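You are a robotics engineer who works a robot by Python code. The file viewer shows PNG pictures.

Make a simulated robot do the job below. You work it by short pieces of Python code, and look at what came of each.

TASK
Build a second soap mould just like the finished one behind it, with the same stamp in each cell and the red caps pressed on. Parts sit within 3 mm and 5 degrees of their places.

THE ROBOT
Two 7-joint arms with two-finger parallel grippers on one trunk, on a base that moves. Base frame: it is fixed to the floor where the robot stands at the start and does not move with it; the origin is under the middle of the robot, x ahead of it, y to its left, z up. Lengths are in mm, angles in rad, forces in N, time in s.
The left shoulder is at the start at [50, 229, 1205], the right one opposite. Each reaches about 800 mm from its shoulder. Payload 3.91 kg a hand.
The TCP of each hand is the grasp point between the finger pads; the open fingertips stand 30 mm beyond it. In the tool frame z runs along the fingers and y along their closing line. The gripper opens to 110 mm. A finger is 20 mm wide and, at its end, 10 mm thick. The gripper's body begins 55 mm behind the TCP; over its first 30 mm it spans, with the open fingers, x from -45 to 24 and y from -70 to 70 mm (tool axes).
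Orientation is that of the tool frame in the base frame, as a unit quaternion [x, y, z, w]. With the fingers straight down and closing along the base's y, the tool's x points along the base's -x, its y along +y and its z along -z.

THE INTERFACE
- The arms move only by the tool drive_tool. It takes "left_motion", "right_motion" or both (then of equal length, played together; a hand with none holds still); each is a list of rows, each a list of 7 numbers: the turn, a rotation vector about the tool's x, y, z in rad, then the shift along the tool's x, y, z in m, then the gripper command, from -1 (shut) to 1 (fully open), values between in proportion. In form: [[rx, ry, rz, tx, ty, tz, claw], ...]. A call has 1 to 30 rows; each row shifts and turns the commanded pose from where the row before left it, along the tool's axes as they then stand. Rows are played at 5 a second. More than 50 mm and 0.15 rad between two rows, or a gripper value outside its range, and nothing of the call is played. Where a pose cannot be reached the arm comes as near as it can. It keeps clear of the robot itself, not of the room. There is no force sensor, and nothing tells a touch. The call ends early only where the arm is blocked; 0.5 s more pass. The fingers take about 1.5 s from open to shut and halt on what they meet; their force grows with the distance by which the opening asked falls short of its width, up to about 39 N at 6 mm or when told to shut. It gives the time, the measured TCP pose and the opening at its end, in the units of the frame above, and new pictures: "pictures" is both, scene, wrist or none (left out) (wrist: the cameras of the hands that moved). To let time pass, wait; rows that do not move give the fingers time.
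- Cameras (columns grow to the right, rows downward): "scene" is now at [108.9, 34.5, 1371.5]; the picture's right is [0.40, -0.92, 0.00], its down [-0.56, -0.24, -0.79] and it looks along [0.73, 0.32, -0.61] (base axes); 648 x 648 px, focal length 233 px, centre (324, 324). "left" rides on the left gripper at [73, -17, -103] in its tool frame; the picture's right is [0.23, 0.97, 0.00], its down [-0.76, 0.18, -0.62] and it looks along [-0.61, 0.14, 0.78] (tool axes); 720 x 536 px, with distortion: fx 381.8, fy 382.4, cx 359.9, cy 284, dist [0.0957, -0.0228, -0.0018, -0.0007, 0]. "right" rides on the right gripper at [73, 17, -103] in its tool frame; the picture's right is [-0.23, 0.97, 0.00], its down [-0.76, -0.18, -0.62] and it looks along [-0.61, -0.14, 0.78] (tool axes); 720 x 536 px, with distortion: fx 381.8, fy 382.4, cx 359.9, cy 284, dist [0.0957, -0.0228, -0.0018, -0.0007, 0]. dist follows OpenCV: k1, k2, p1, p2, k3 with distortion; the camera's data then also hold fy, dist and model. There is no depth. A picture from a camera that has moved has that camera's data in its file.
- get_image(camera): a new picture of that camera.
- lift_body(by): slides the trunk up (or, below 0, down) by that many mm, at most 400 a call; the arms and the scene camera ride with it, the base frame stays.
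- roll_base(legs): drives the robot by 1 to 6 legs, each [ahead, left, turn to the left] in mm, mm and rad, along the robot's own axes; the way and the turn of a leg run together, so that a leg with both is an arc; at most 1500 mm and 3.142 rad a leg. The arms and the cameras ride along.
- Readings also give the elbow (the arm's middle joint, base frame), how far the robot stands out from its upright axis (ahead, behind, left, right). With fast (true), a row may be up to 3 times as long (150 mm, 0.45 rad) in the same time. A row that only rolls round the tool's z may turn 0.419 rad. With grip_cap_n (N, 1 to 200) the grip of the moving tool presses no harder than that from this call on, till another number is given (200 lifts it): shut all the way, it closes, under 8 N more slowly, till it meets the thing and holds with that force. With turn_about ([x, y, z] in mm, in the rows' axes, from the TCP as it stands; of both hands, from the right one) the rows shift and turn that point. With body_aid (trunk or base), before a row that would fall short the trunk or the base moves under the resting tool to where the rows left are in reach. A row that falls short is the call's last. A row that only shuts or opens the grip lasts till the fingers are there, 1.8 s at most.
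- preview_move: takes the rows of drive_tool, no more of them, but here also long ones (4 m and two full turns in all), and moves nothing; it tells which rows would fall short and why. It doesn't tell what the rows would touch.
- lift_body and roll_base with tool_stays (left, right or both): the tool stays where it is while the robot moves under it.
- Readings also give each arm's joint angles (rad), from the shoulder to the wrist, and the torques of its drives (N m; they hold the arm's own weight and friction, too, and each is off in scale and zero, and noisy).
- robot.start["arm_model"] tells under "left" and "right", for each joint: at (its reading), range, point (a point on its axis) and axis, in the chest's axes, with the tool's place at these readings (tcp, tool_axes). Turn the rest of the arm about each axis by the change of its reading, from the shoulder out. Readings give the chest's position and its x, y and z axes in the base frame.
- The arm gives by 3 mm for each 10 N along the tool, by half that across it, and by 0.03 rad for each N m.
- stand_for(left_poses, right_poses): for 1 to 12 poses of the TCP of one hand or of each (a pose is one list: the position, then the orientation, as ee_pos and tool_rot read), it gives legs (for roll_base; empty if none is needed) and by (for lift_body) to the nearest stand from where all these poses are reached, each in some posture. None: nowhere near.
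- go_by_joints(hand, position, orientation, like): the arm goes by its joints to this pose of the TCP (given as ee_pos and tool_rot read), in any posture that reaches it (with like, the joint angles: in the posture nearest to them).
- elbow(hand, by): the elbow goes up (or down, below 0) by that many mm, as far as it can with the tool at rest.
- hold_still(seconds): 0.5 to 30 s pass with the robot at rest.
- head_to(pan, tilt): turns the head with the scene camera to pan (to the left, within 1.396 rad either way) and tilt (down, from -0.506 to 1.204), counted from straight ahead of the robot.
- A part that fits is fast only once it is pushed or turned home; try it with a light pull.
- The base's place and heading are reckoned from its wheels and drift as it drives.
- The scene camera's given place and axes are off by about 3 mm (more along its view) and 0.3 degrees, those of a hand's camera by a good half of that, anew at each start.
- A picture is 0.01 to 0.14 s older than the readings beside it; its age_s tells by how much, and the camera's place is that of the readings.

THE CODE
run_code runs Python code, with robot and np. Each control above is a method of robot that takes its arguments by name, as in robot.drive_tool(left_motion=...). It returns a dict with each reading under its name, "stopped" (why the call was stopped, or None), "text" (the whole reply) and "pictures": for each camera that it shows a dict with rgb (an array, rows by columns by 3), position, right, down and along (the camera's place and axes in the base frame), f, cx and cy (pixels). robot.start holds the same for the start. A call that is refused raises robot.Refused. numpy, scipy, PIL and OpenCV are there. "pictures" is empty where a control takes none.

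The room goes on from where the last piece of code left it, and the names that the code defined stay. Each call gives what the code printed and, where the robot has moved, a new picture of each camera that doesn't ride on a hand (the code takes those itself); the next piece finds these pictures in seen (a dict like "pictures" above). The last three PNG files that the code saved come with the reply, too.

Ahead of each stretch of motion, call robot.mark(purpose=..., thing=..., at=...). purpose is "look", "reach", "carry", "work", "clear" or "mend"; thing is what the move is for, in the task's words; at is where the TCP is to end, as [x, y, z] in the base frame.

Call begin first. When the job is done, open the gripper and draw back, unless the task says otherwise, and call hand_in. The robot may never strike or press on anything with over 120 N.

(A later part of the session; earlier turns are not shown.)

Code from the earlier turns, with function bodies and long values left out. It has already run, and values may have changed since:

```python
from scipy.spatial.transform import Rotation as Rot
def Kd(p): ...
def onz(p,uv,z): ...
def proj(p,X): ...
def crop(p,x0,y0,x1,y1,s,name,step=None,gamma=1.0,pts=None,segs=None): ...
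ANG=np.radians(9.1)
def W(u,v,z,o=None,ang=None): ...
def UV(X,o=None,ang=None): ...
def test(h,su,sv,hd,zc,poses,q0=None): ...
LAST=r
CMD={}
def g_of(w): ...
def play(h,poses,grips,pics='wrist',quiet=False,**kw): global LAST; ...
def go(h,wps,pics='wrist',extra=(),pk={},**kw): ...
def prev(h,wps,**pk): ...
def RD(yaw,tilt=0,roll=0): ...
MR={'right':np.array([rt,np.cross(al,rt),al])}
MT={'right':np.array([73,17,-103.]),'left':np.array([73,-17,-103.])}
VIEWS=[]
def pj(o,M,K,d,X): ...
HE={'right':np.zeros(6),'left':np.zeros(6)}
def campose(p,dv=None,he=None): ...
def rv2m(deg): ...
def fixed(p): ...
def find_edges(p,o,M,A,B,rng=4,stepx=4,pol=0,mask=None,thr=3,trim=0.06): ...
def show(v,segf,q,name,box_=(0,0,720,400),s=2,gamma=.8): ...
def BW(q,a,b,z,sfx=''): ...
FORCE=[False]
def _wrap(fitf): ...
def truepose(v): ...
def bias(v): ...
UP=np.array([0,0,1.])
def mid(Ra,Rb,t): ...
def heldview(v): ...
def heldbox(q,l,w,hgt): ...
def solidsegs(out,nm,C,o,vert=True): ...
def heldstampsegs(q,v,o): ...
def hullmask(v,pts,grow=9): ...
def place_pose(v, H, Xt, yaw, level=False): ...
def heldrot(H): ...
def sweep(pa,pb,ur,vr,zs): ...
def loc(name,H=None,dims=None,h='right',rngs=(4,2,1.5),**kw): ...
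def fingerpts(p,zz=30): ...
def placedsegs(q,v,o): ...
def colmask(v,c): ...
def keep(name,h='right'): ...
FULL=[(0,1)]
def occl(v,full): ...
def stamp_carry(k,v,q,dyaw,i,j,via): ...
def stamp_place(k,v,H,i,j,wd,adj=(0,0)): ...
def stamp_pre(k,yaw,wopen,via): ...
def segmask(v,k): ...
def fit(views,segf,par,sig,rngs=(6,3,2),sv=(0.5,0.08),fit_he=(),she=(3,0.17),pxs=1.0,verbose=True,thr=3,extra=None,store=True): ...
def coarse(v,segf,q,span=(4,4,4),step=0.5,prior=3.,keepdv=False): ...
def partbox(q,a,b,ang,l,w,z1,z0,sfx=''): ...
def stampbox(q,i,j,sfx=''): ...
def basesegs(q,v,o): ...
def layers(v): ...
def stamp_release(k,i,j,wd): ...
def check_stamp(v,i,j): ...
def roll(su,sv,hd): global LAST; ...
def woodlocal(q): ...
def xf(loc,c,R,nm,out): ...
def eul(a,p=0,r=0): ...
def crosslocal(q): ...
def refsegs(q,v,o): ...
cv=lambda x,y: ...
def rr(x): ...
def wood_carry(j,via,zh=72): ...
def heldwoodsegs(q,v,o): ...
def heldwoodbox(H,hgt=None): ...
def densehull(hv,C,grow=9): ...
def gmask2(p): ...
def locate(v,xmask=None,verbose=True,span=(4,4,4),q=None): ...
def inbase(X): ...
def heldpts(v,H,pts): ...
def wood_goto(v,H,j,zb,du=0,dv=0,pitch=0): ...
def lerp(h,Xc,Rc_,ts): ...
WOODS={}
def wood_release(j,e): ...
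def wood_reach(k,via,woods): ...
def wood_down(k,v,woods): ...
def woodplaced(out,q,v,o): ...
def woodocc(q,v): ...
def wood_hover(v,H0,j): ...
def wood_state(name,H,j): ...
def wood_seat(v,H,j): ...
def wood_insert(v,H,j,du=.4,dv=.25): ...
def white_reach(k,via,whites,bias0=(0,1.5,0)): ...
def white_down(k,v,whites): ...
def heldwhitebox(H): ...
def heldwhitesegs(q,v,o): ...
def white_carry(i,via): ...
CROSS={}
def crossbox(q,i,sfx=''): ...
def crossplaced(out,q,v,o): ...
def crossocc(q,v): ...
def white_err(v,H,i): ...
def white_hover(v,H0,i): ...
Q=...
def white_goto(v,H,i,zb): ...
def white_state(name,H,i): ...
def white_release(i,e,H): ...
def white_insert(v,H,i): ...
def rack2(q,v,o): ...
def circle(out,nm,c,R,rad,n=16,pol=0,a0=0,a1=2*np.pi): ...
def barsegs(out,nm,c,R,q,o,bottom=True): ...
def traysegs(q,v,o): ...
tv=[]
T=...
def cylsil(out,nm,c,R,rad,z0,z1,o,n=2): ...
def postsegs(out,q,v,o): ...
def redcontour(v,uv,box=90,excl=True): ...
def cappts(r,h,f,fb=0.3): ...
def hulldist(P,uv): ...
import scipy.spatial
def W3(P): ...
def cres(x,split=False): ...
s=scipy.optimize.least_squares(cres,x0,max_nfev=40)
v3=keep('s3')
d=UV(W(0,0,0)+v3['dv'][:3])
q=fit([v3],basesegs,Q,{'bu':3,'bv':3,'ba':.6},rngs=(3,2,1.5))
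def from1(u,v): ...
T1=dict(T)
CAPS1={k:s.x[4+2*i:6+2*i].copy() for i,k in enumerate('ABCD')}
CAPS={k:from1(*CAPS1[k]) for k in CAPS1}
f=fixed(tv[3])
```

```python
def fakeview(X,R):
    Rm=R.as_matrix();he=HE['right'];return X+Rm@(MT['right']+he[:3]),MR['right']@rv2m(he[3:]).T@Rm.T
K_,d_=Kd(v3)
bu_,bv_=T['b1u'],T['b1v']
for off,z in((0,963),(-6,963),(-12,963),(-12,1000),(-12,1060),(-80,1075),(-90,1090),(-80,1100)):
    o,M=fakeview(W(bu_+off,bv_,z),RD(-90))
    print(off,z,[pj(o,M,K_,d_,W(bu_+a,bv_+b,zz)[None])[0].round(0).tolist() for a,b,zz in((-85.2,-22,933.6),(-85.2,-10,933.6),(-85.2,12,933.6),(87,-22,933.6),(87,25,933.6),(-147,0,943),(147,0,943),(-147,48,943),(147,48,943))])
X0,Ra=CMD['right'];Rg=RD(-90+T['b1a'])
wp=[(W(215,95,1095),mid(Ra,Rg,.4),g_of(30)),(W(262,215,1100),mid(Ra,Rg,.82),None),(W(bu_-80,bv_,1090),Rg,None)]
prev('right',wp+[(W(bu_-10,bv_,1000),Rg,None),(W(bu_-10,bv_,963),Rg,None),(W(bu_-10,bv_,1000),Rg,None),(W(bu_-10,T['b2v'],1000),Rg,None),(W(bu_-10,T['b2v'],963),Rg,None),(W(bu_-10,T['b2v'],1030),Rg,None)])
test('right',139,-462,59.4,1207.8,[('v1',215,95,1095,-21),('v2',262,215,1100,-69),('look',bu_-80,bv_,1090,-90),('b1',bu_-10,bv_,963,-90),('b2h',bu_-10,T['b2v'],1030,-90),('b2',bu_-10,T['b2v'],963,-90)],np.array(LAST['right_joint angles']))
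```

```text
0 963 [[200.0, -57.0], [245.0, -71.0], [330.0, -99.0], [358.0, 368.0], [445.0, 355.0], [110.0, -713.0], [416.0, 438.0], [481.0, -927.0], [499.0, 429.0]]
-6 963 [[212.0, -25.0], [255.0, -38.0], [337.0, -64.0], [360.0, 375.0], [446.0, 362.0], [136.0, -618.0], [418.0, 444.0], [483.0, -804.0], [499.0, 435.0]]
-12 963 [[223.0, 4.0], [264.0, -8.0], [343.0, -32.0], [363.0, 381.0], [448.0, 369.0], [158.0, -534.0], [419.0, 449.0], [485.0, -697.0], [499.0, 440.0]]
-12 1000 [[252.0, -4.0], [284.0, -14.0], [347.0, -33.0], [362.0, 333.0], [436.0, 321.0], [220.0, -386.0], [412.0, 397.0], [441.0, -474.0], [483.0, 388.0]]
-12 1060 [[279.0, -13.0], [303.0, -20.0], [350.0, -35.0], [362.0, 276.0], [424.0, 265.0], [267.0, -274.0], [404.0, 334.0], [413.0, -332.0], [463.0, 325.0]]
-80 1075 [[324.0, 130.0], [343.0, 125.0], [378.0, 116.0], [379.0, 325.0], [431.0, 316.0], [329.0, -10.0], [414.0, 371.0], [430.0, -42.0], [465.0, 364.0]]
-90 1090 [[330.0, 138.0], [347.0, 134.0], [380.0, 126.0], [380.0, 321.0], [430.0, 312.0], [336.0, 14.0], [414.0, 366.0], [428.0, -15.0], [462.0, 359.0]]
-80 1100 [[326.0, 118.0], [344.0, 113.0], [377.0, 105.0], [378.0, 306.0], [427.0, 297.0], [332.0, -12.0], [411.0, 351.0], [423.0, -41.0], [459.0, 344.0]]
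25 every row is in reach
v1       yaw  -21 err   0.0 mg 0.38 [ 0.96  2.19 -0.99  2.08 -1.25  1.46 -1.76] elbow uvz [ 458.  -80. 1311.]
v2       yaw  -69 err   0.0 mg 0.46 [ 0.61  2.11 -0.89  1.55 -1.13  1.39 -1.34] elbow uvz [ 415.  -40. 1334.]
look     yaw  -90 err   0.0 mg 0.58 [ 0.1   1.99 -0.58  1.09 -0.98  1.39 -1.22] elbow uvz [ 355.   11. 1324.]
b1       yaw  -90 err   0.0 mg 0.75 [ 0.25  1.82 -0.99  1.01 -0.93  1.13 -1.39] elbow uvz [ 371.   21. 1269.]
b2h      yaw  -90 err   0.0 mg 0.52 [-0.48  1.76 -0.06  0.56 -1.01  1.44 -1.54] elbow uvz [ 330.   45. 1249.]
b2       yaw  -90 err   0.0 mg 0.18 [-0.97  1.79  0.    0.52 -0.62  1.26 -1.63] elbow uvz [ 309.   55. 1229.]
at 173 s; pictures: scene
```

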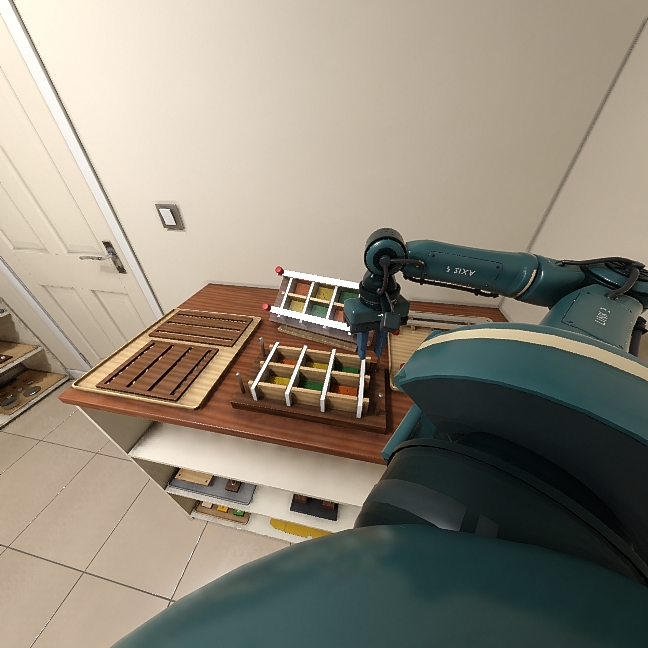

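```python
X0,Ra=CMD['right'];Rg=RD(-90+T['b1a'])
robot.mark(purpose='reach',thing='metal bar',at=W(T['b1u']-16,T['b1v'],963).tolist())
go('right',[(W(205,90,1092),mid(Ra,Rg,.38),g_of(34)),(W(235,205,1098),mid(Ra,Rg,.8),None),(W(T['b1u']-105,T['b1v'],1088),Rg,None)],pics='none',pk=dict(blend=45,endv=10,startv=10))
vb1=keep('b1_look')
def railsegs(out,q,v,o):
    R=eul(q['La']);z=q['Rz']-q['RT']
    for nm,uc in(('Ll',q['Llu']),('Lr',q['Lru'])):
        if nm not in v.get('rails',('Ll','Lr')): continue
        c=np.array([uc,q['Lv'],z]);loc={};w=q['Lw']/2
        spans=[(0,9),(33,53)] if 'b1' in v['bars'] else [(0,26),(26,53)]
        for j,(a,b) in enumerate(spans):
            loc['r%d'%j]=(np.array([w,a,0]),np.array([w,b,0]))
            if v.get('railleft',True): loc['l%d'%j]=(np.array([-w,a,0]),np.array([-w,b,0]))
        xf(loc,c,R,nm,out)
def traysegs(q,v,o):
    out={}
    for k in v.get('bars',[]): barsegs(out,k,np.array([q[k+'u'],q[k+'v'],q['Rz']]),eul(q[k+'a']),q,o)
    if v.get('rails',1): railsegs(out,q,v,o)
    return out
T['Llu'],T['Lv']=from1(254.3,277.3);T['Lru']=from1(434.6,277.3)[0];T['Lw']=8;T['La']=T['b1a']
vb1['bars']=['b1','b2'];vb1['sv']=(1.5,.2);print(coarse(vb1,traysegs,T));show(vb1,traysegs,T,'a.png')
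```

```text
t=177.1 rows=18 uvz [ 241.48  293.6  1086.1 ] err uvz [-1.7  -2.32 -1.9 ] rot err deg [ 0.01 -0.16 -0.03] w 33.9 q [ 1.4   1.64 -1.17  1.13 -1.67  1.78 -1.05] elbow [ 371.   32. 1214.] chest z 1205.9
(array([ 0., -1.,  0.]), 0.96)
at 177 s; pictures: scene, a.png
```

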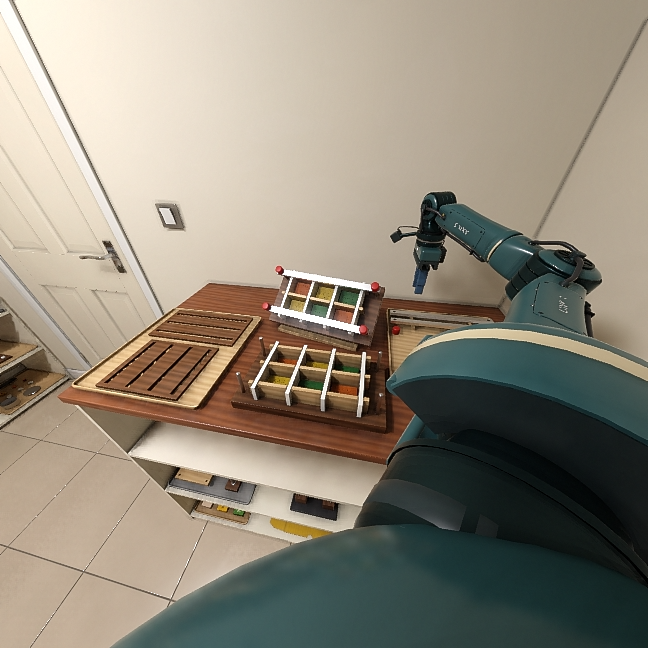

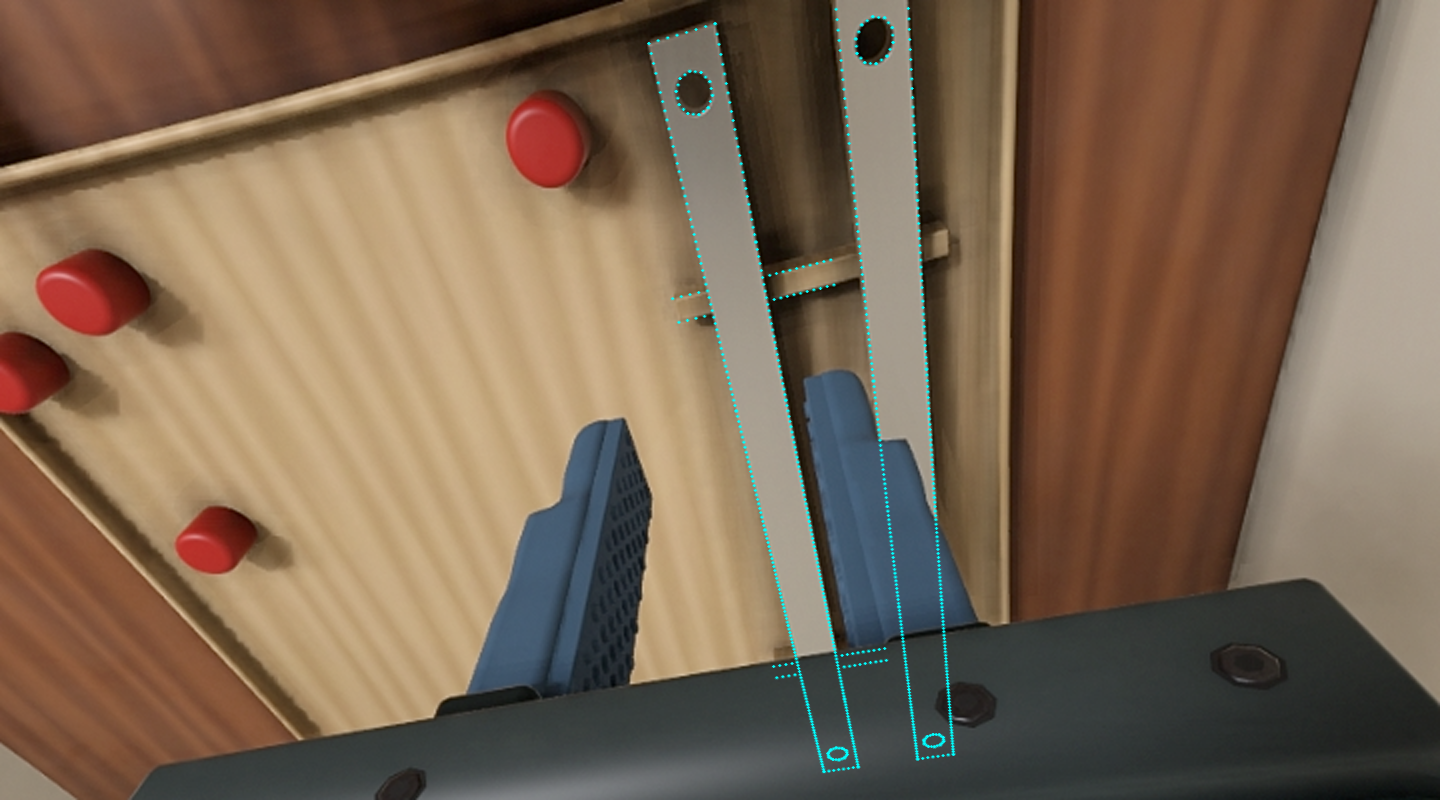

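```python
vb1['railleft']=False;vb1['rails']=('Ll',)
q=fit([vb1],traysegs,T,{'b1u':.3,'b1v':.3,'b1a':.1,'b2u':1,'b2v':1,'b2a':.2,'Llu':1.5,'RW':.3,'RD':.3,'RL':2},rngs=(2.5,1.5))
print('rail right edge - left hole',q['Llu']+4-(q['b1u']-q['RH']),q['Llu']+4-(q['b2u']-q['RH']),'S1:',258.3-(T1['b1u']-T1['RH']))
T.update(q);show(vb1,traysegs,T,'b.png',(300,0,500,180),6)
dX,dR=bias(vb1);print(UV(W(0,0,0)+dX),np.degrees(dR.as_rotvec()))
OFF=-17
Rg=RD(-90+T['b1a']);Xg=W(T['b1u']+OFF,T['b1v'],963.5)-0.5*dX*[1,1,0]
go('right',[(Xg+48*UP,Rg,None),(Xg,Rg,None,14)],pics='none',pk=dict(blend=22,endv=5,startv=12))
v=keep('b1_at');v['bars']=['b1','b2'];v['railleft']=False;v['rails']=('Ll',);v['sv']=(1.5,.2);print(coarse(v,traysegs,T));fit([v],traysegs,T,{},rngs=(2.5,1.5))
X,R=truepose(v);print('TCP rel',UV(X)-[T['b1u'],T['b1v'],T['Rz']],np.degrees((R*Rg.inv()).as_rotvec()));show(v,traysegs,T,'a.png')
```

```text
b1u=348.14±0.28 b1v=295.93±0.28 b1a=-0.11±0.08 b2u=348.68±0.34 b2v=344.39±0.42 b2a=-0.23±0.12 Llu=258.55±0.49 RW=18.06±0.12 RD=9.59±0.15 RL=320.67±0.44
   b1_look 299 med 0.09 dv [-0.09 -0.86 -0.01 -0.04 -0.02 -0.14]
rail right edge - left hole 61.77765658908024 61.23163465694793 S1: 62.14754366171044
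[ 0.   -2.27 -0.54] [-0.08 -0.13 -0.19]
t=179.4 rows=9 uvz [329.79 298.7  962.7 ] err uvz [-1.34  1.63 -0.8 ] rot err deg [ 0.01 -0.16 -0.07] w 33.9 q [ 1.23  1.75 -1.55  1.02 -1.36  1.33 -1.28] elbow [ 394.   11. 1219.] chest z 1205.9
(array([-0.5, -1.5,  0. ]), 0.86)

   b1_at 299 med 0.42 dv [-0.8  -1.34 -0.04  0.05 -0.39 -0.11]
TCP rel [-17.7    2.16  19.35] [-0.02 -0.54 -0.18]
at 179 s; pictures: scene, b.png, a.png
```

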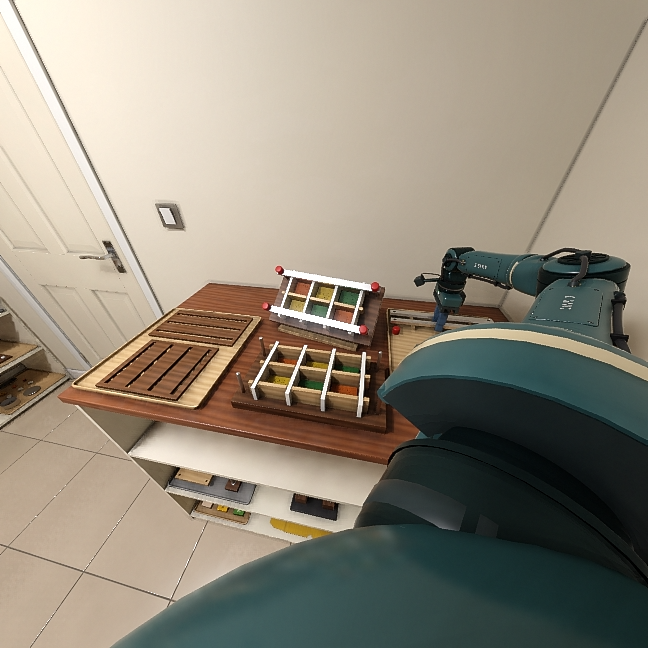

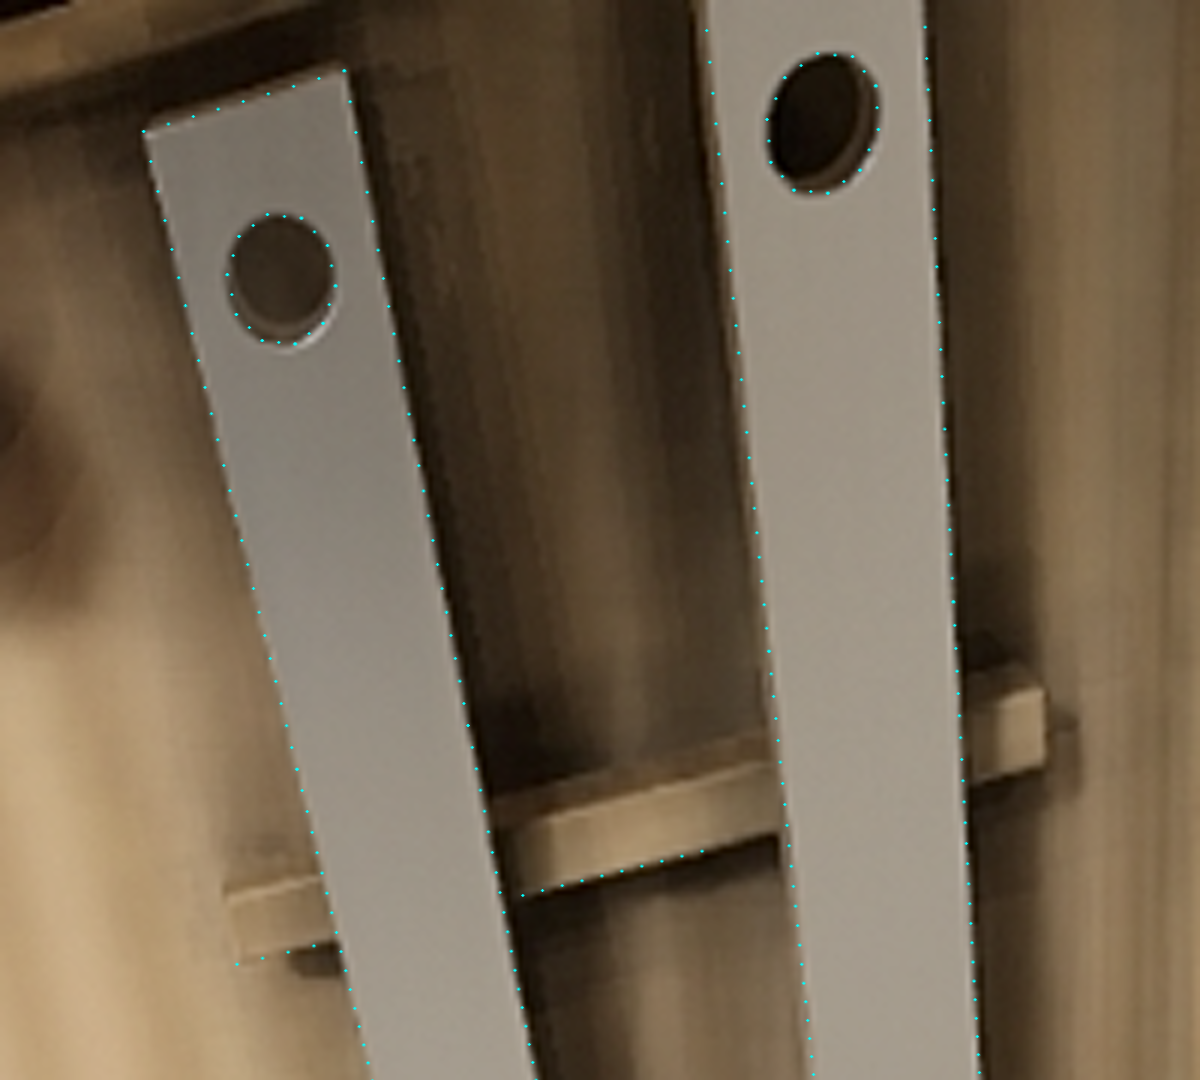

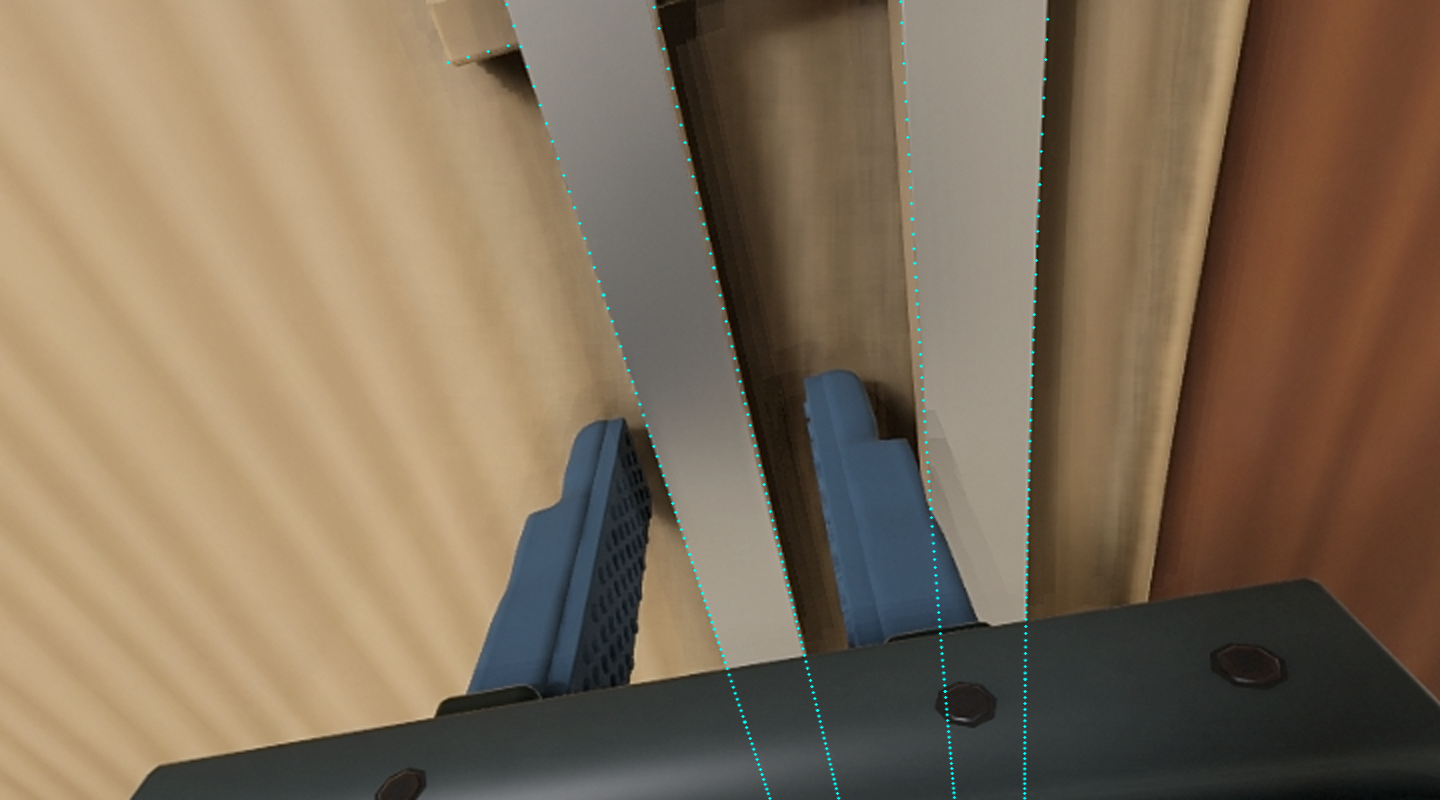

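```python
def barsegs(out,nm,c,R,q,o,bottom=True,holes=True):
    L2,w2,t=q['RL']/2,q['RW']/2,q['RT'];C=np.array([[-L2,-w2,0],[L2,-w2,0],[L2,w2,0],[-L2,w2,0.]]);ol=R.T@(UV(o)-c)
    loc={}
    for j in range(4):
        A,B=C[j],C[(j+1)%4];n=8 if j%2==0 else 1
        for s in range(n):
            a,b=A+(B-A)*s/n,A+(B-A)*(s+1)/n
            nr=(A+B)/2;nr/=np.linalg.norm(nr);vw=ol-(a+b)/2;px=nr@vw/np.linalg.norm(vw)**2*t*382
            if FORCE[0] or px<=0.3 or px>3.5: loc['t%d_%d'%(j,s)]=(a,b)
            if FORCE[0] or 0.3<px<=3.5: loc['m%d_%d'%(j,s)]=(a-[0,0,t/2],b-[0,0,t/2])
            if bottom and (FORCE[0] or px>3.5): loc['b%d_%d'%(j,s)]=(a-[0,0,t],b-[0,0,t])
    xf(loc,c,R,nm,out)
    if holes:
        for s in(-1,1): circle(out,nm+'h%d_'%s,c+R@np.array([s*q['RH'],0,0]),R,q['RD']/2,10)
T['RT']=9.8
def barrel(v,k,verbose=True):
    v['railleft']=False;v['rails']=('Ll',);v['sv']=(1.5,.15);coarse(v,traysegs,T);fit([v],traysegs,T,{},rngs=(2.5,1.5))
    X,R=truepose(v);rel=UV(X)-[T[k+'u'],T[k+'v'],T['Rz']];print('TCP rel',rel,np.degrees((R*RD(-90+T[k+'a']).inv()).as_rotvec()));return rel
rel=barrel(v,'b1')
```

```text
b1_at 343 med 0.24 dv [-0.68 -1.28  0.05 -0.04 -0.1  -0.12]
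TCP rel [-17.74   2.29  19.43] [-0.11 -0.25 -0.19]
at 179 s; pictures: none, as the robot has not moved
```

```python
X0,Ra=CMD['right'];X1=X0+W(0,-2.1,0)-W(0,0,0);R1=Rot.from_euler('z',.15,degrees=True)*Ra
play('right',[(X1,R1),(X1,R1)],[g_of(26),-1],'none',grip_cap_n=200)
v=keep('b1_grip');v['bars']=['b1','b2'];v['railleft']=False;v['rails']=('Ll',);v['sv']=(1.5,.15);coarse(v,traysegs,T)
q=fit([v],traysegs,T,{'b1v':1,'b1a':.3},rngs=(2.5,1.5))
X,R=truepose(v);rel=UV(X)-[q['b1u'],q['b1v'],q['Rz']];print('TCP rel',rel,np.degrees((R*RD(-90+q['b1a']).inv()).as_rotvec()));show(v,traysegs,q,'a.png');show(v,traysegs,q,'b.png',(200,0,360,100),8)
```

```text
t=180.0 rows=2 uvz [328.89 295.6  962.2 ] err uvz [-2.24  0.64 -1.3 ] rot err deg [ 0.01 -0.16 -0.22] w 17.6 q [ 1.23  1.76 -1.55  1.04 -1.36  1.33 -1.27] elbow [ 398.   10. 1221.] chest z 1205.9
b1v=295.15±0.16 b1a=-0.19±0.11
   b1_grip 311 med 0.22 dv [-0.51 -1.09  0.78  0.04 -0.12 -0.15]
TCP rel [-17.53   0.11  20.3 ] [-0.   -0.34 -0.16]
at 180 s; pictures: scene, a.png, b.png
```

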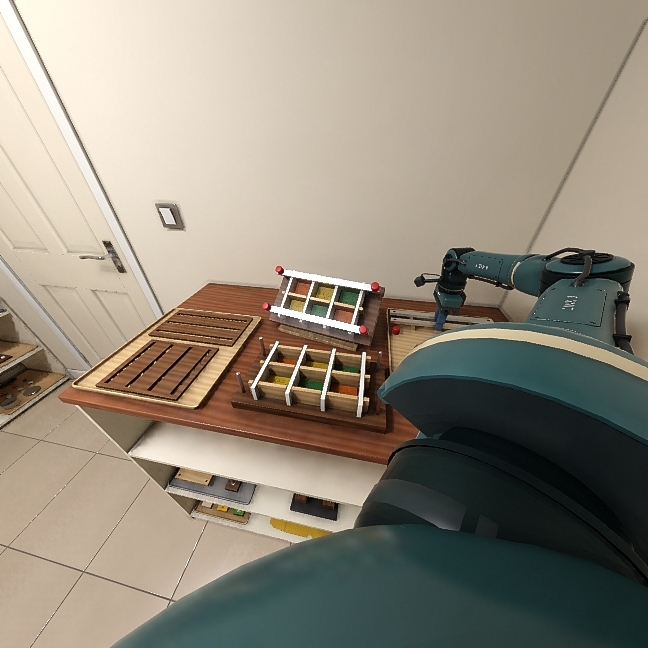

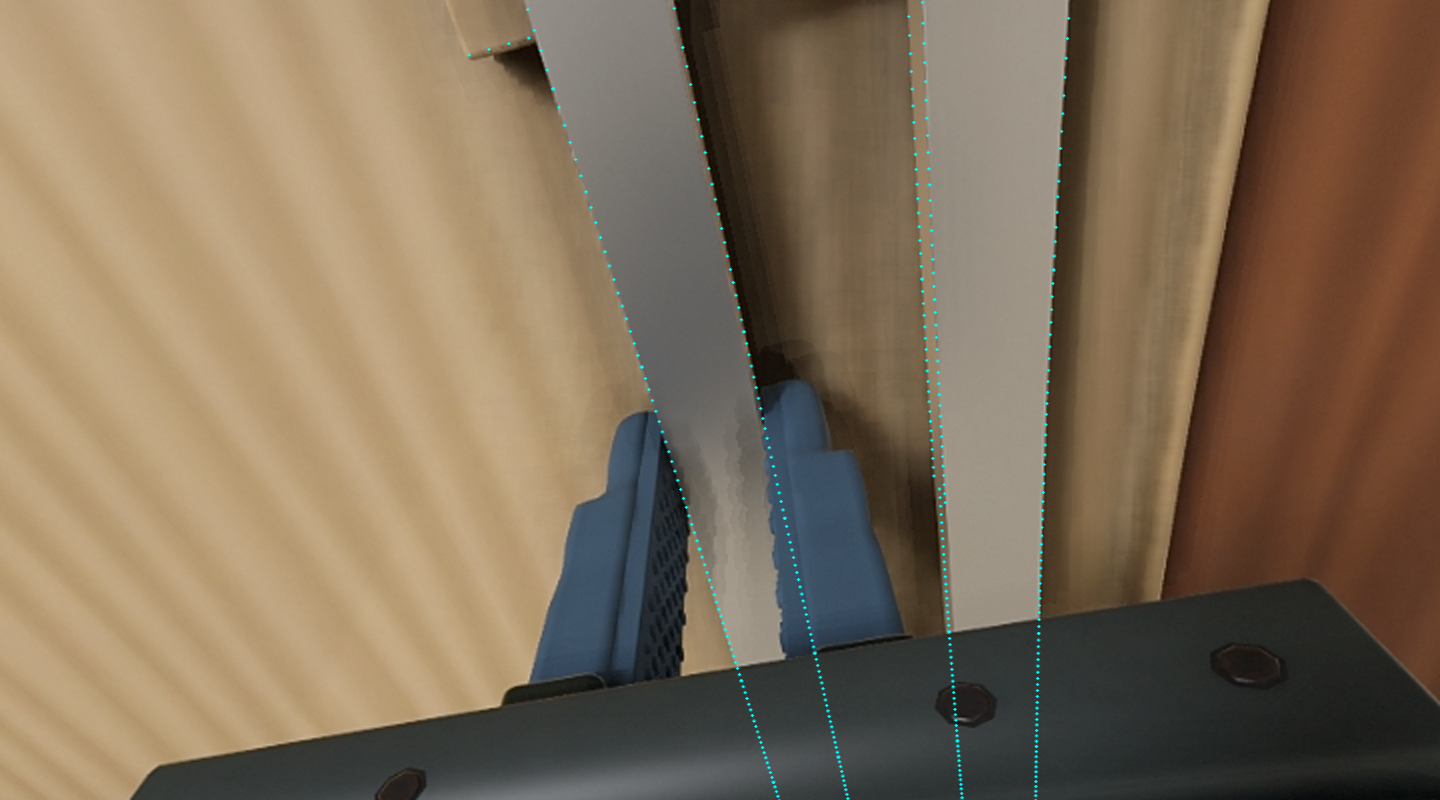

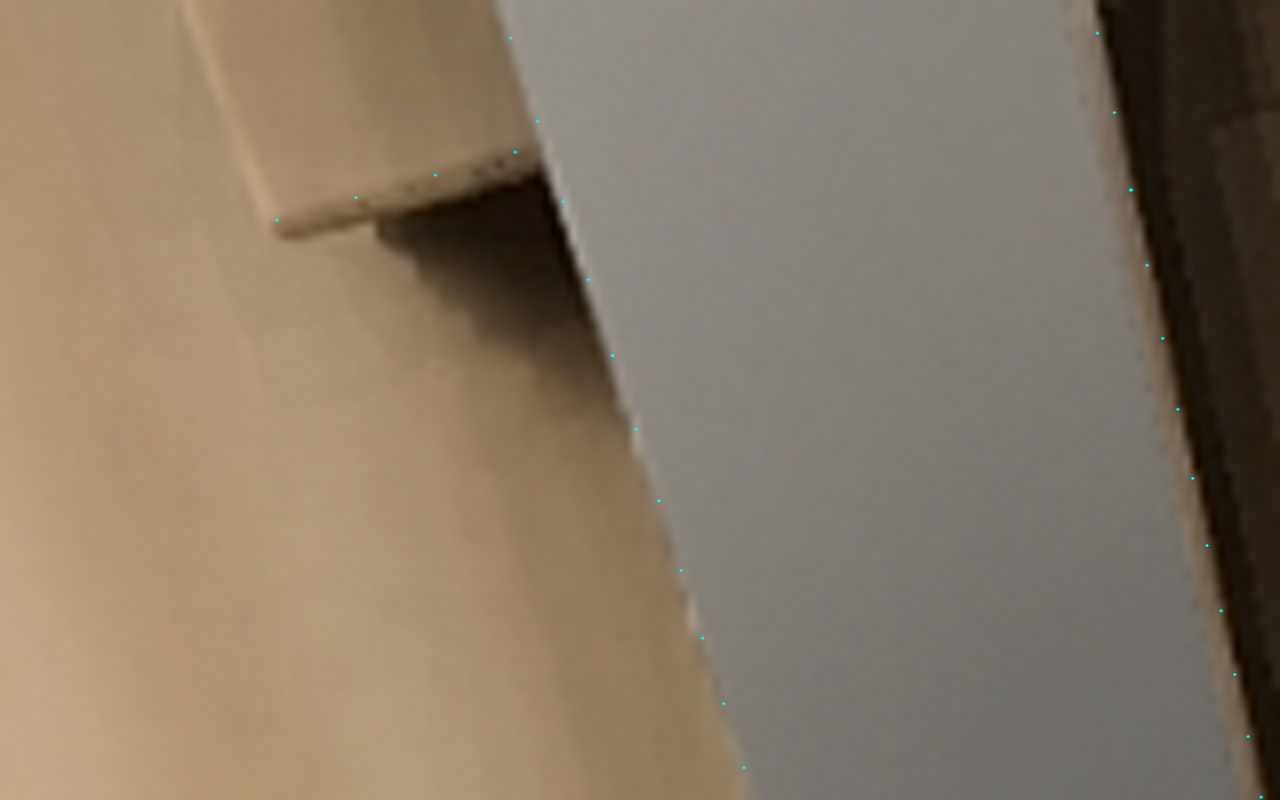

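```python
def railedge(v,q):
    o,M=campose(v);z=q['Rz']-q['RT'];u=q['Llu']+4
    e=find_edges(v,o,M,W(u,q['Lv']+5,z),W(u,q['Lv']+8.5,z),4,stepx=2,pol=0,thr=6)
    P=UV(onz(fixed(v),e[1],z-.8)) if False else np.array([UV(onz(fixed(v),[p],z-.8)) for p in e[1]]);return P[:,0]-u
print(railedge(v,q));print(railedge(VIEWS[-2],T),VIEWS[-2]['name'])
def barheld(v,k,q,du):
    X,R=truepose(v);rel=UV(X)-[q[k+'u'],q[k+'v'],q['Rz']]-[du,0,0]
    B=Rot.from_euler('z',ANG-np.pi/2);Mx=B.inv()*RD(0)*R.inv()*B;G=Mx*Rot.from_euler('z',q[k+'a']-90,degrees=True);a,r_,p_=G.as_euler('zyx',degrees=True);c=Mx.apply(-rel)
    return dict(hu=c[0],hv=c[1],hz=c[2],ha=a,hp=p_,hr=r_)
H0=barheld(v,'b1',q,.55);print(H0)
def heldbarsegs(qq,v,o):
    out={};R=eul(qq['ha'],qq['hp'],qq['hr'])@eul(90);barsegs(out,'h',np.array([qq['hu'],qq['hv'],qq['hz']]),R,T,o,holes=False);return out
hv=heldview(v);Hg=fit([hv],heldbarsegs,H0,{'hu':.5,'hz':.7,'ha':.15,'hp':.3},rngs=(2.5,1.5))
Rp=RD(Q['ba']-90);Xp=BW(Q,-H0['hv'],60,40+9.8-H0['hz'])
X0,Ra=CMD['right'];print(UV(Xp))
wp=[(X0+14*UP,Ra,None,12),(X0+70*UP,Ra,None,35),(W(322,165,1078),Rp,None),(W(262,62,1076),Rp,None),(Xp+56*UP+W(45,0,0)-W(0,0,0),Rp,None),(Xp+32*UP,Rp,None,16)]
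prev('right',wp,blend=35)
```

```text
[0.72 0.73 0.72 0.72 0.71 0.01]
[0.65 0.67 0.7  0.71 0.74 0.73] b1_at
{'hu': np.float64(0.11869740230255116), 'hv': np.float64(18.057767983610574), 'hz': np.float64(-20.311738445136452), 'ha': np.float64(0.15942424679322872), 'hp': np.float64(-0.054149246493499746), 'hr': np.float64(-0.34062753443793115)}
hu=0.02±0.10 hz=-19.47±0.43 ha=0.14±0.08 hp=-0.21±0.26
   held 105 med 0.16 dv [ 0. -0. -0. -0. -0.  0.]
[ -21.1    59.74 1012.51]
19 every row is in reach
at 180 s; pictures: scene
```

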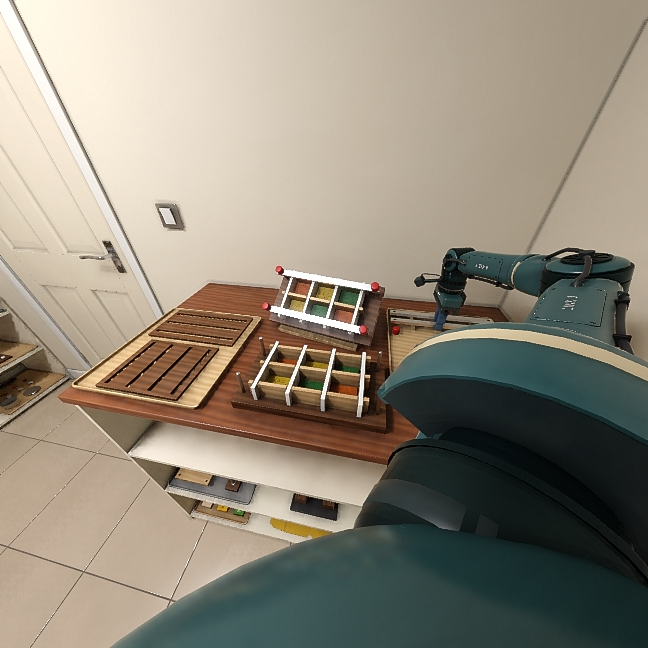

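```python
robot.mark(purpose='carry',thing='metal bar',at=Xp.tolist())
go('right',wp,pics='none',pk=dict(blend=35,endv=5,startv=6))
v=keep('bar1_hov');v['woods_in']=list(WOODS);v['cross_in']=list(CROSS);v['posts']=[]
hv=heldview(v);H=fit([hv],heldbarsegs,Hg,{'hu':.3,'hz':.5,'ha':.15,'hp':.8},rngs=(4,2,1.5));H['hv']=H0['hv']
def heldbarbox(H):
    R=eul(H['ha'],H['hp'],H['hr']);c=np.array([H['hu'],H['hv'],H['hz']])
    return np.array([W(*(c+R@np.array([x*9,y,z]))) for z in(0,-10) for x,y in((-1,-110),(1,-110),(1,110),(-1,110))])
locate(v,densehull(hv,heldbarbox(H)),span=(5,5,3));show(v,basesegs,Q,'b.png');show(hv,heldbarsegs,H,'a.png',(240,0,440,340),3)
def bar_err(v,H,j):
    e=heldpts(v,H,[[0,-147.2,-9.8],[0,0,-9.8],[0,147.2,-9.8]])-[[-147.2,60*j,0],[0,60*j,0],[147.2,60*j,0]];print('bar bottom left hole/mid/right hole',e.round(2).tolist());return e
e=bar_err(v,H,1)
```

```text
t=184.4 rows=19 uvz [ -22.29   61.3  1041.9 ] err uvz [-1.19  1.56 -2.61] rot err deg [ 0.01 -0.16 -0.25] w 17.6 q [ 1.24  1.3  -1.12  1.94 -1.61  1.72  0.08] elbow [ 278.   64. 1185.] chest z 1212.0
hu=0.08±0.10 hz=-19.28±0.41 ha=0.07±0.09 hp=-0.21±0.41
   held 104 med 0.11 dv [-0.  0. -0.  0.  0.  0.]
bar1_hov score 0.95 n 459 med 0.13 dv [ 0.64  1.49 -0.89  0.04  0.29 -0.08] bias [-1.47  2.47 -3.46] [ 0.05  0.12 -0.33]
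bar bottom left hole/mid/right hole [[-1.54, 2.85, 70.27], [-1.54, 2.17, 69.54], [-1.55, 1.5, 68.82]]
at 184 s; pictures: scene, b.png, a.png
```

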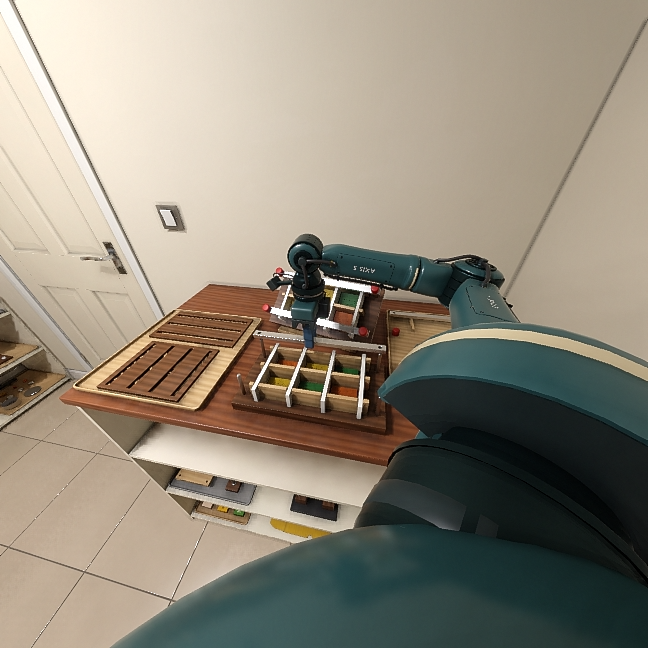

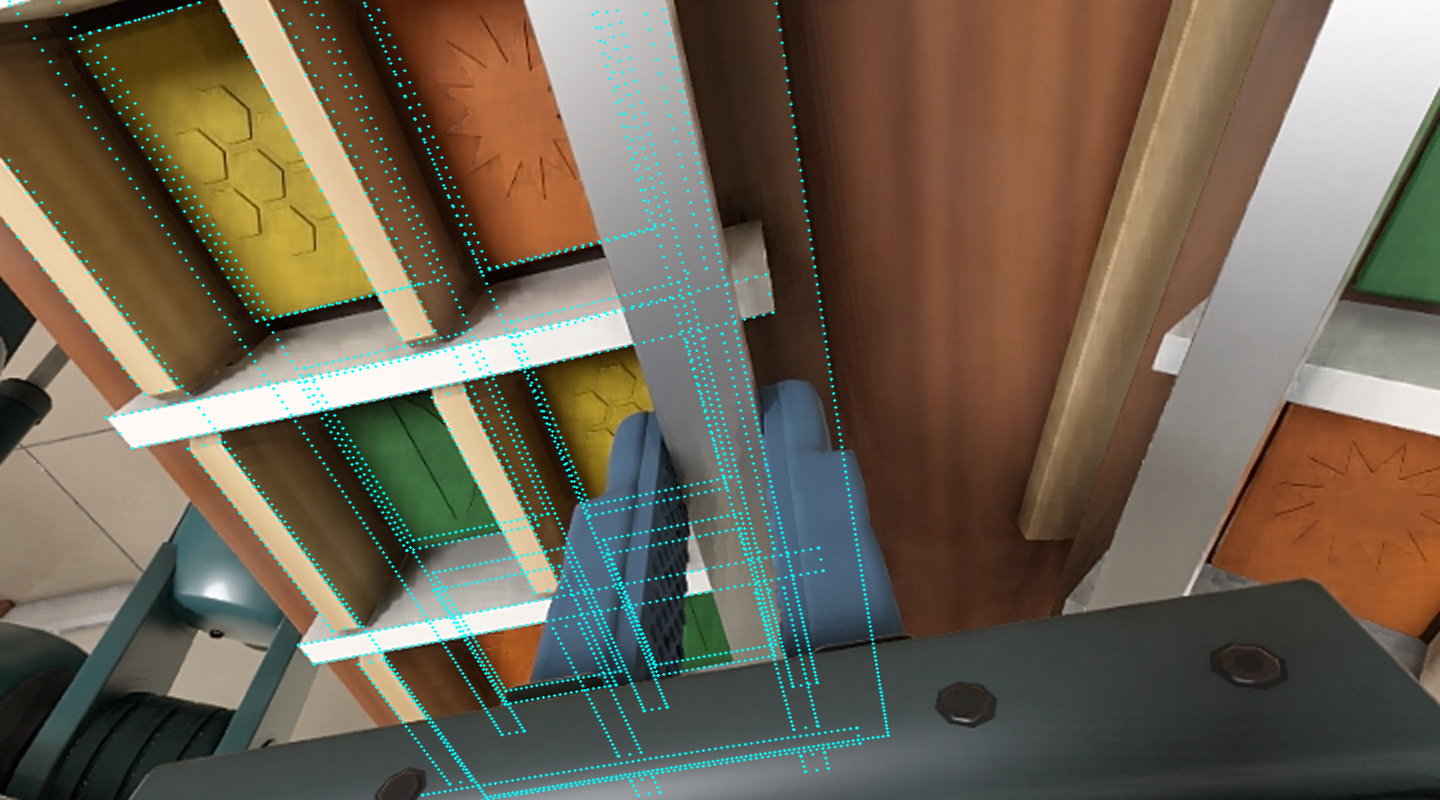

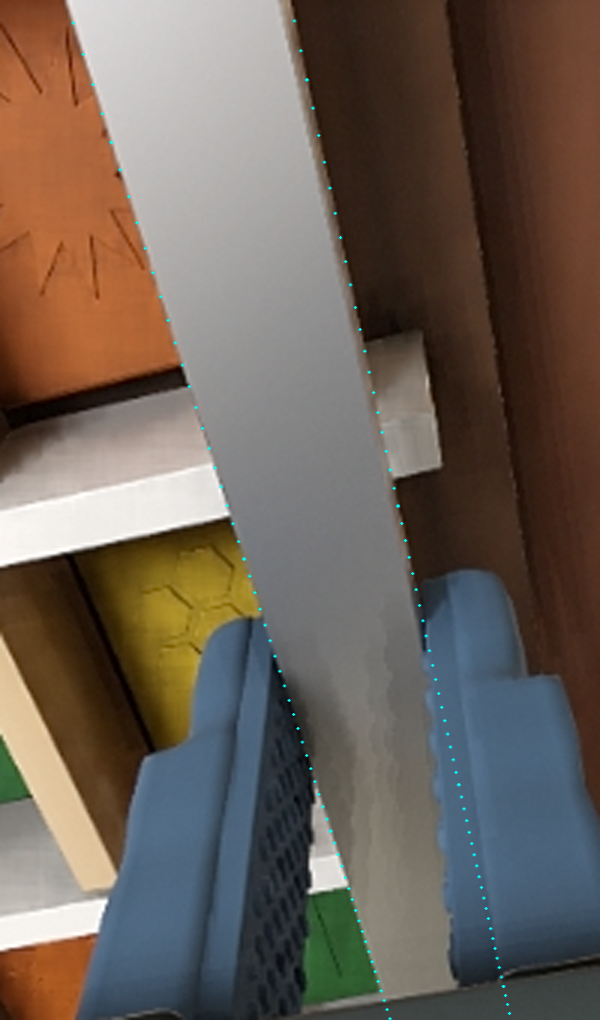

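```python
def bar_goto(v,H,j,zb):
    Xc,Rc_=place_pose(v,H,BW(Q,.2,60*j,zb+9.8),Q['ba']-90,level=True)
    print('corr',UV(Xc)-UV(CMD['right'][0]),np.degrees((Rc_*CMD['right'][1].inv()).as_rotvec()));return Xc,Rc_
def bar_state(name,H,j):
    v=keep(name);v['woods_in']=list(WOODS);v['cross_in']=list(CROSS);v['posts']=[];v['bars_in']=list(BARS);hv=heldview(v)
    H2=fit([hv],heldbarsegs,H,{'hu':.3,'hz':.5,'ha':.15,'hp':.8},rngs=(3,1.5),verbose=False)
    locate(v,densehull(hv,heldbarbox(H)),span=(4,4,4));e=bar_err(v,H,j)
    print('slip',np.array([H2[k]-H[k] for k in('hu','hz','ha','hp')]),'tq',LAST['right_joint torques']);return v,e,H2
BARS={}
H['hr']=0
Xc,Rc_=bar_goto(v,H,1,64.5)
play('right',[(Xc+2*UP,Rc_),(Xc,Rc_)],[-1]*2,'none',quiet=True)
v,e,H2=bar_state('bar1_a',H,1)
sc=robot.get_image(camera='scene')['pictures']['scene']
pts=[proj(sc,BW(Q,i*147.2,60,z)) for i in(-1,1) for z in (0,62)]
crop(sc,230,310,410,380,8,'a.png',pts=pts)
```

```text
corr [ 1.6  -2.37 -5.13] [-0.26 -0.16  0.26]
bar1_a score 0.94 n 450 med 0.13 dv [ 0.61  0.91 -0.51  0.18  0.37 -0.14] bias [-1.34  2.63 -2.22] [ 0.    0.12 -0.1 ]
bar bottom left hole/mid/right hole [[0.35, -0.37, 65.64], [0.35, 0.24, 65.76], [0.35, 0.85, 65.88]]
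slip [ 0.05  0.03 -0.02  0.09] tq [8.11, 0.47, 6.35, 0.72, 0.02, 0.37, 0.06]
at 185 s; pictures: scene, a.png
```

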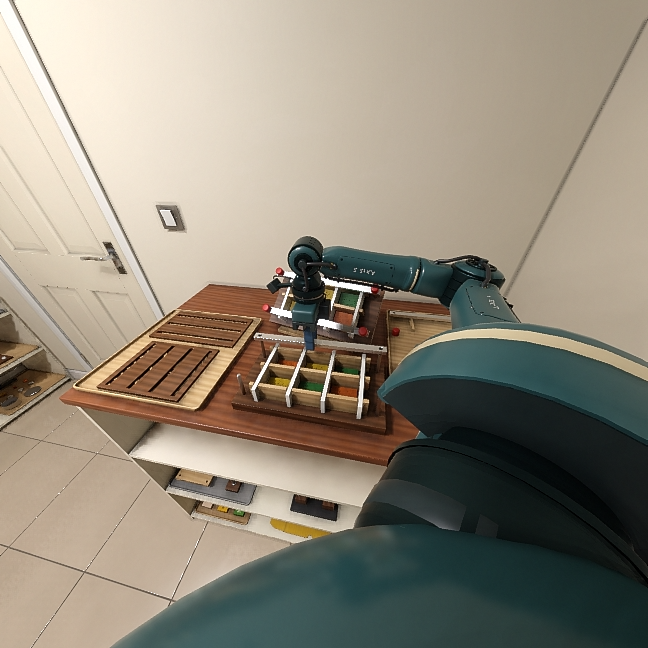

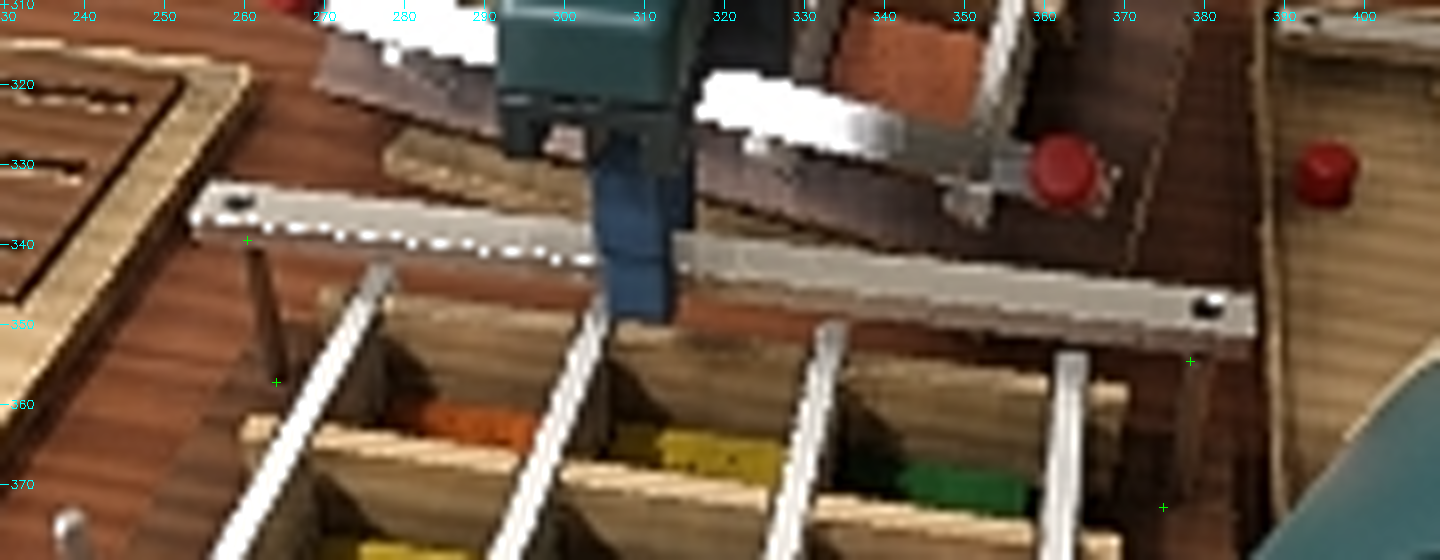

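```python
Xc,Rc_=bar_goto(v,H,1,53)
Rc_=mid(CMD['right'][1],Rc_,.7)
play('right',[(Xc+z*UP,Rc_) for z in(9.5,6.5,3,0)],[-1]*4,'none',quiet=True)
v,e,H2=bar_state('bar1_b',H,1)
sc=robot.get_image(camera='scene')['pictures']['scene'];crop(sc,230,310,410,380,8,'a.png')
```

```text
corr [ -0.13  -0.17 -12.74] [ 0.05 -0.   -0.24]
bar1_b score 0.93 n 440 med 0.13 dv [ 1.61  1.58 -0.74  0.24  0.31 -0.16] bias [-0.    2.79 -1.25] [-0.05  0.07 -0.02]
bar bottom left hole/mid/right hole [[1.58, -0.16, 53.79], [1.58, 0.22, 53.99], [1.58, 0.6, 54.19]]
slip [ 0.02  0.1  -0.05  0.13] tq [8.0, 1.33, 5.81, 1.18, 0.16, 0.31, -0.02]
at 186 s; pictures: scene, a.png
```

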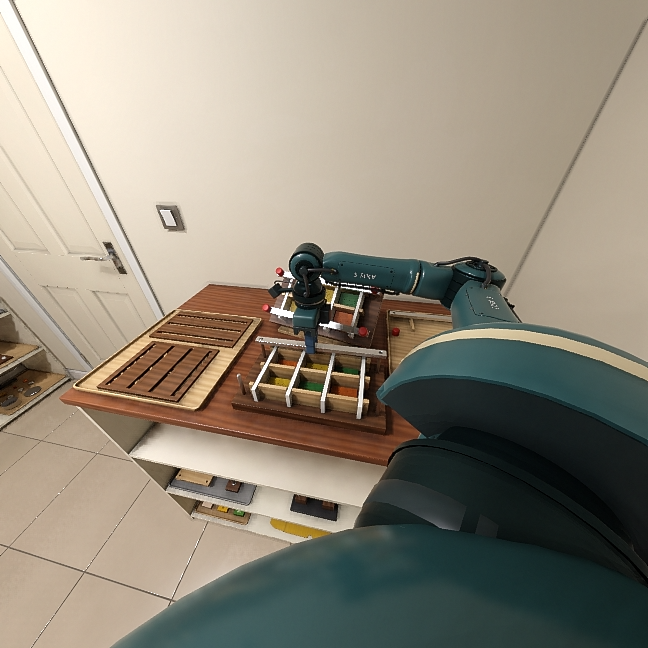

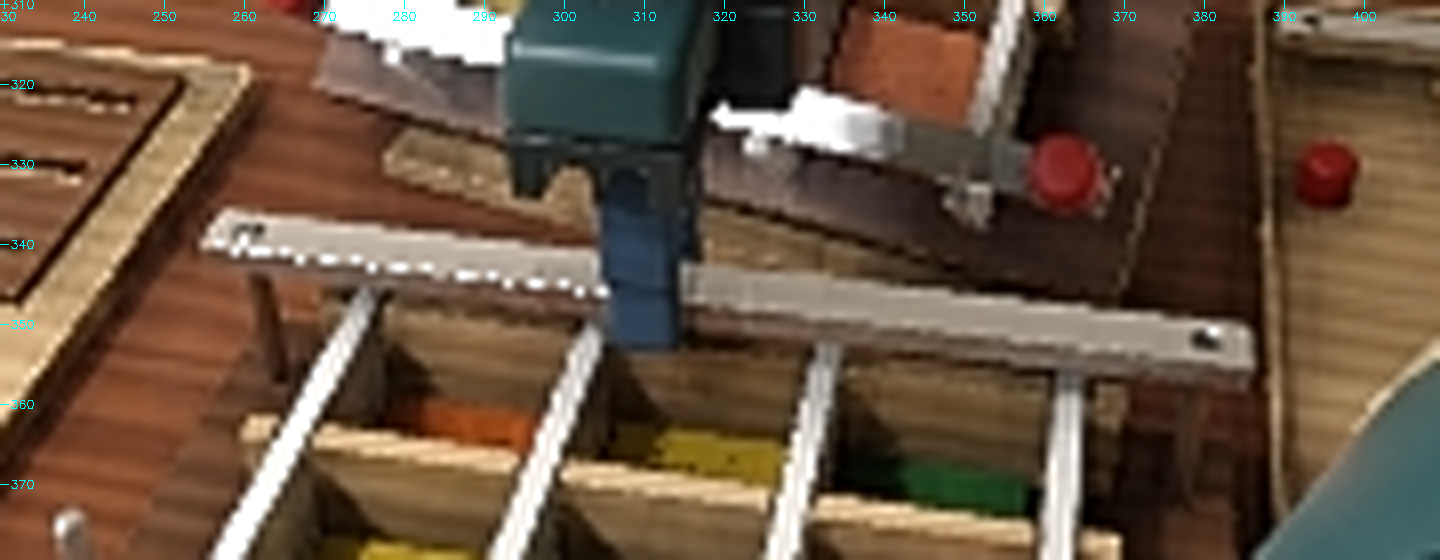

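```python
Xc,Rc_=bar_goto(v,H,1,39.3);Xc=Xc+W(.7,0,0)-W(0,0,0);Rc_=mid(CMD['right'][1],Rc_,.5)
play('right',[(Xc+z*UP,Rc_) for z in(10.5,5,1.5,0)],[-1]*4,'none',quiet=True)
v,e,H2=bar_state('bar1_c',H,1)
sc=robot.get_image(camera='scene')['pictures']['scene'];crop(sc,230,310,410,380,8,'a.png');crop(v,200,0,480,280,4,'b.png',gamma=.8)
```

```text
corr [ -1.34  -0.16 -14.67] [ 0.07  0.05 -0.15]
bar1_c score 0.94 n 398 med 0.14 dv [ 0.71  1.29  0.11  0.06  0.28 -0.17] bias [-0.01  2.22 -0.11] [ 0.07 -0.03 -0.14]
bar bottom left hole/mid/right hole [[0.86, -0.4, 40.59], [0.86, -0.51, 40.43], [0.86, -0.63, 40.26]]
slip [-0.02  0.04 -0.07  0.21] tq [6.37, 0.45, 5.23, 2.85, 0.63, 0.19, -0.01]
at 187 s; pictures: scene, a.png, b.png
```

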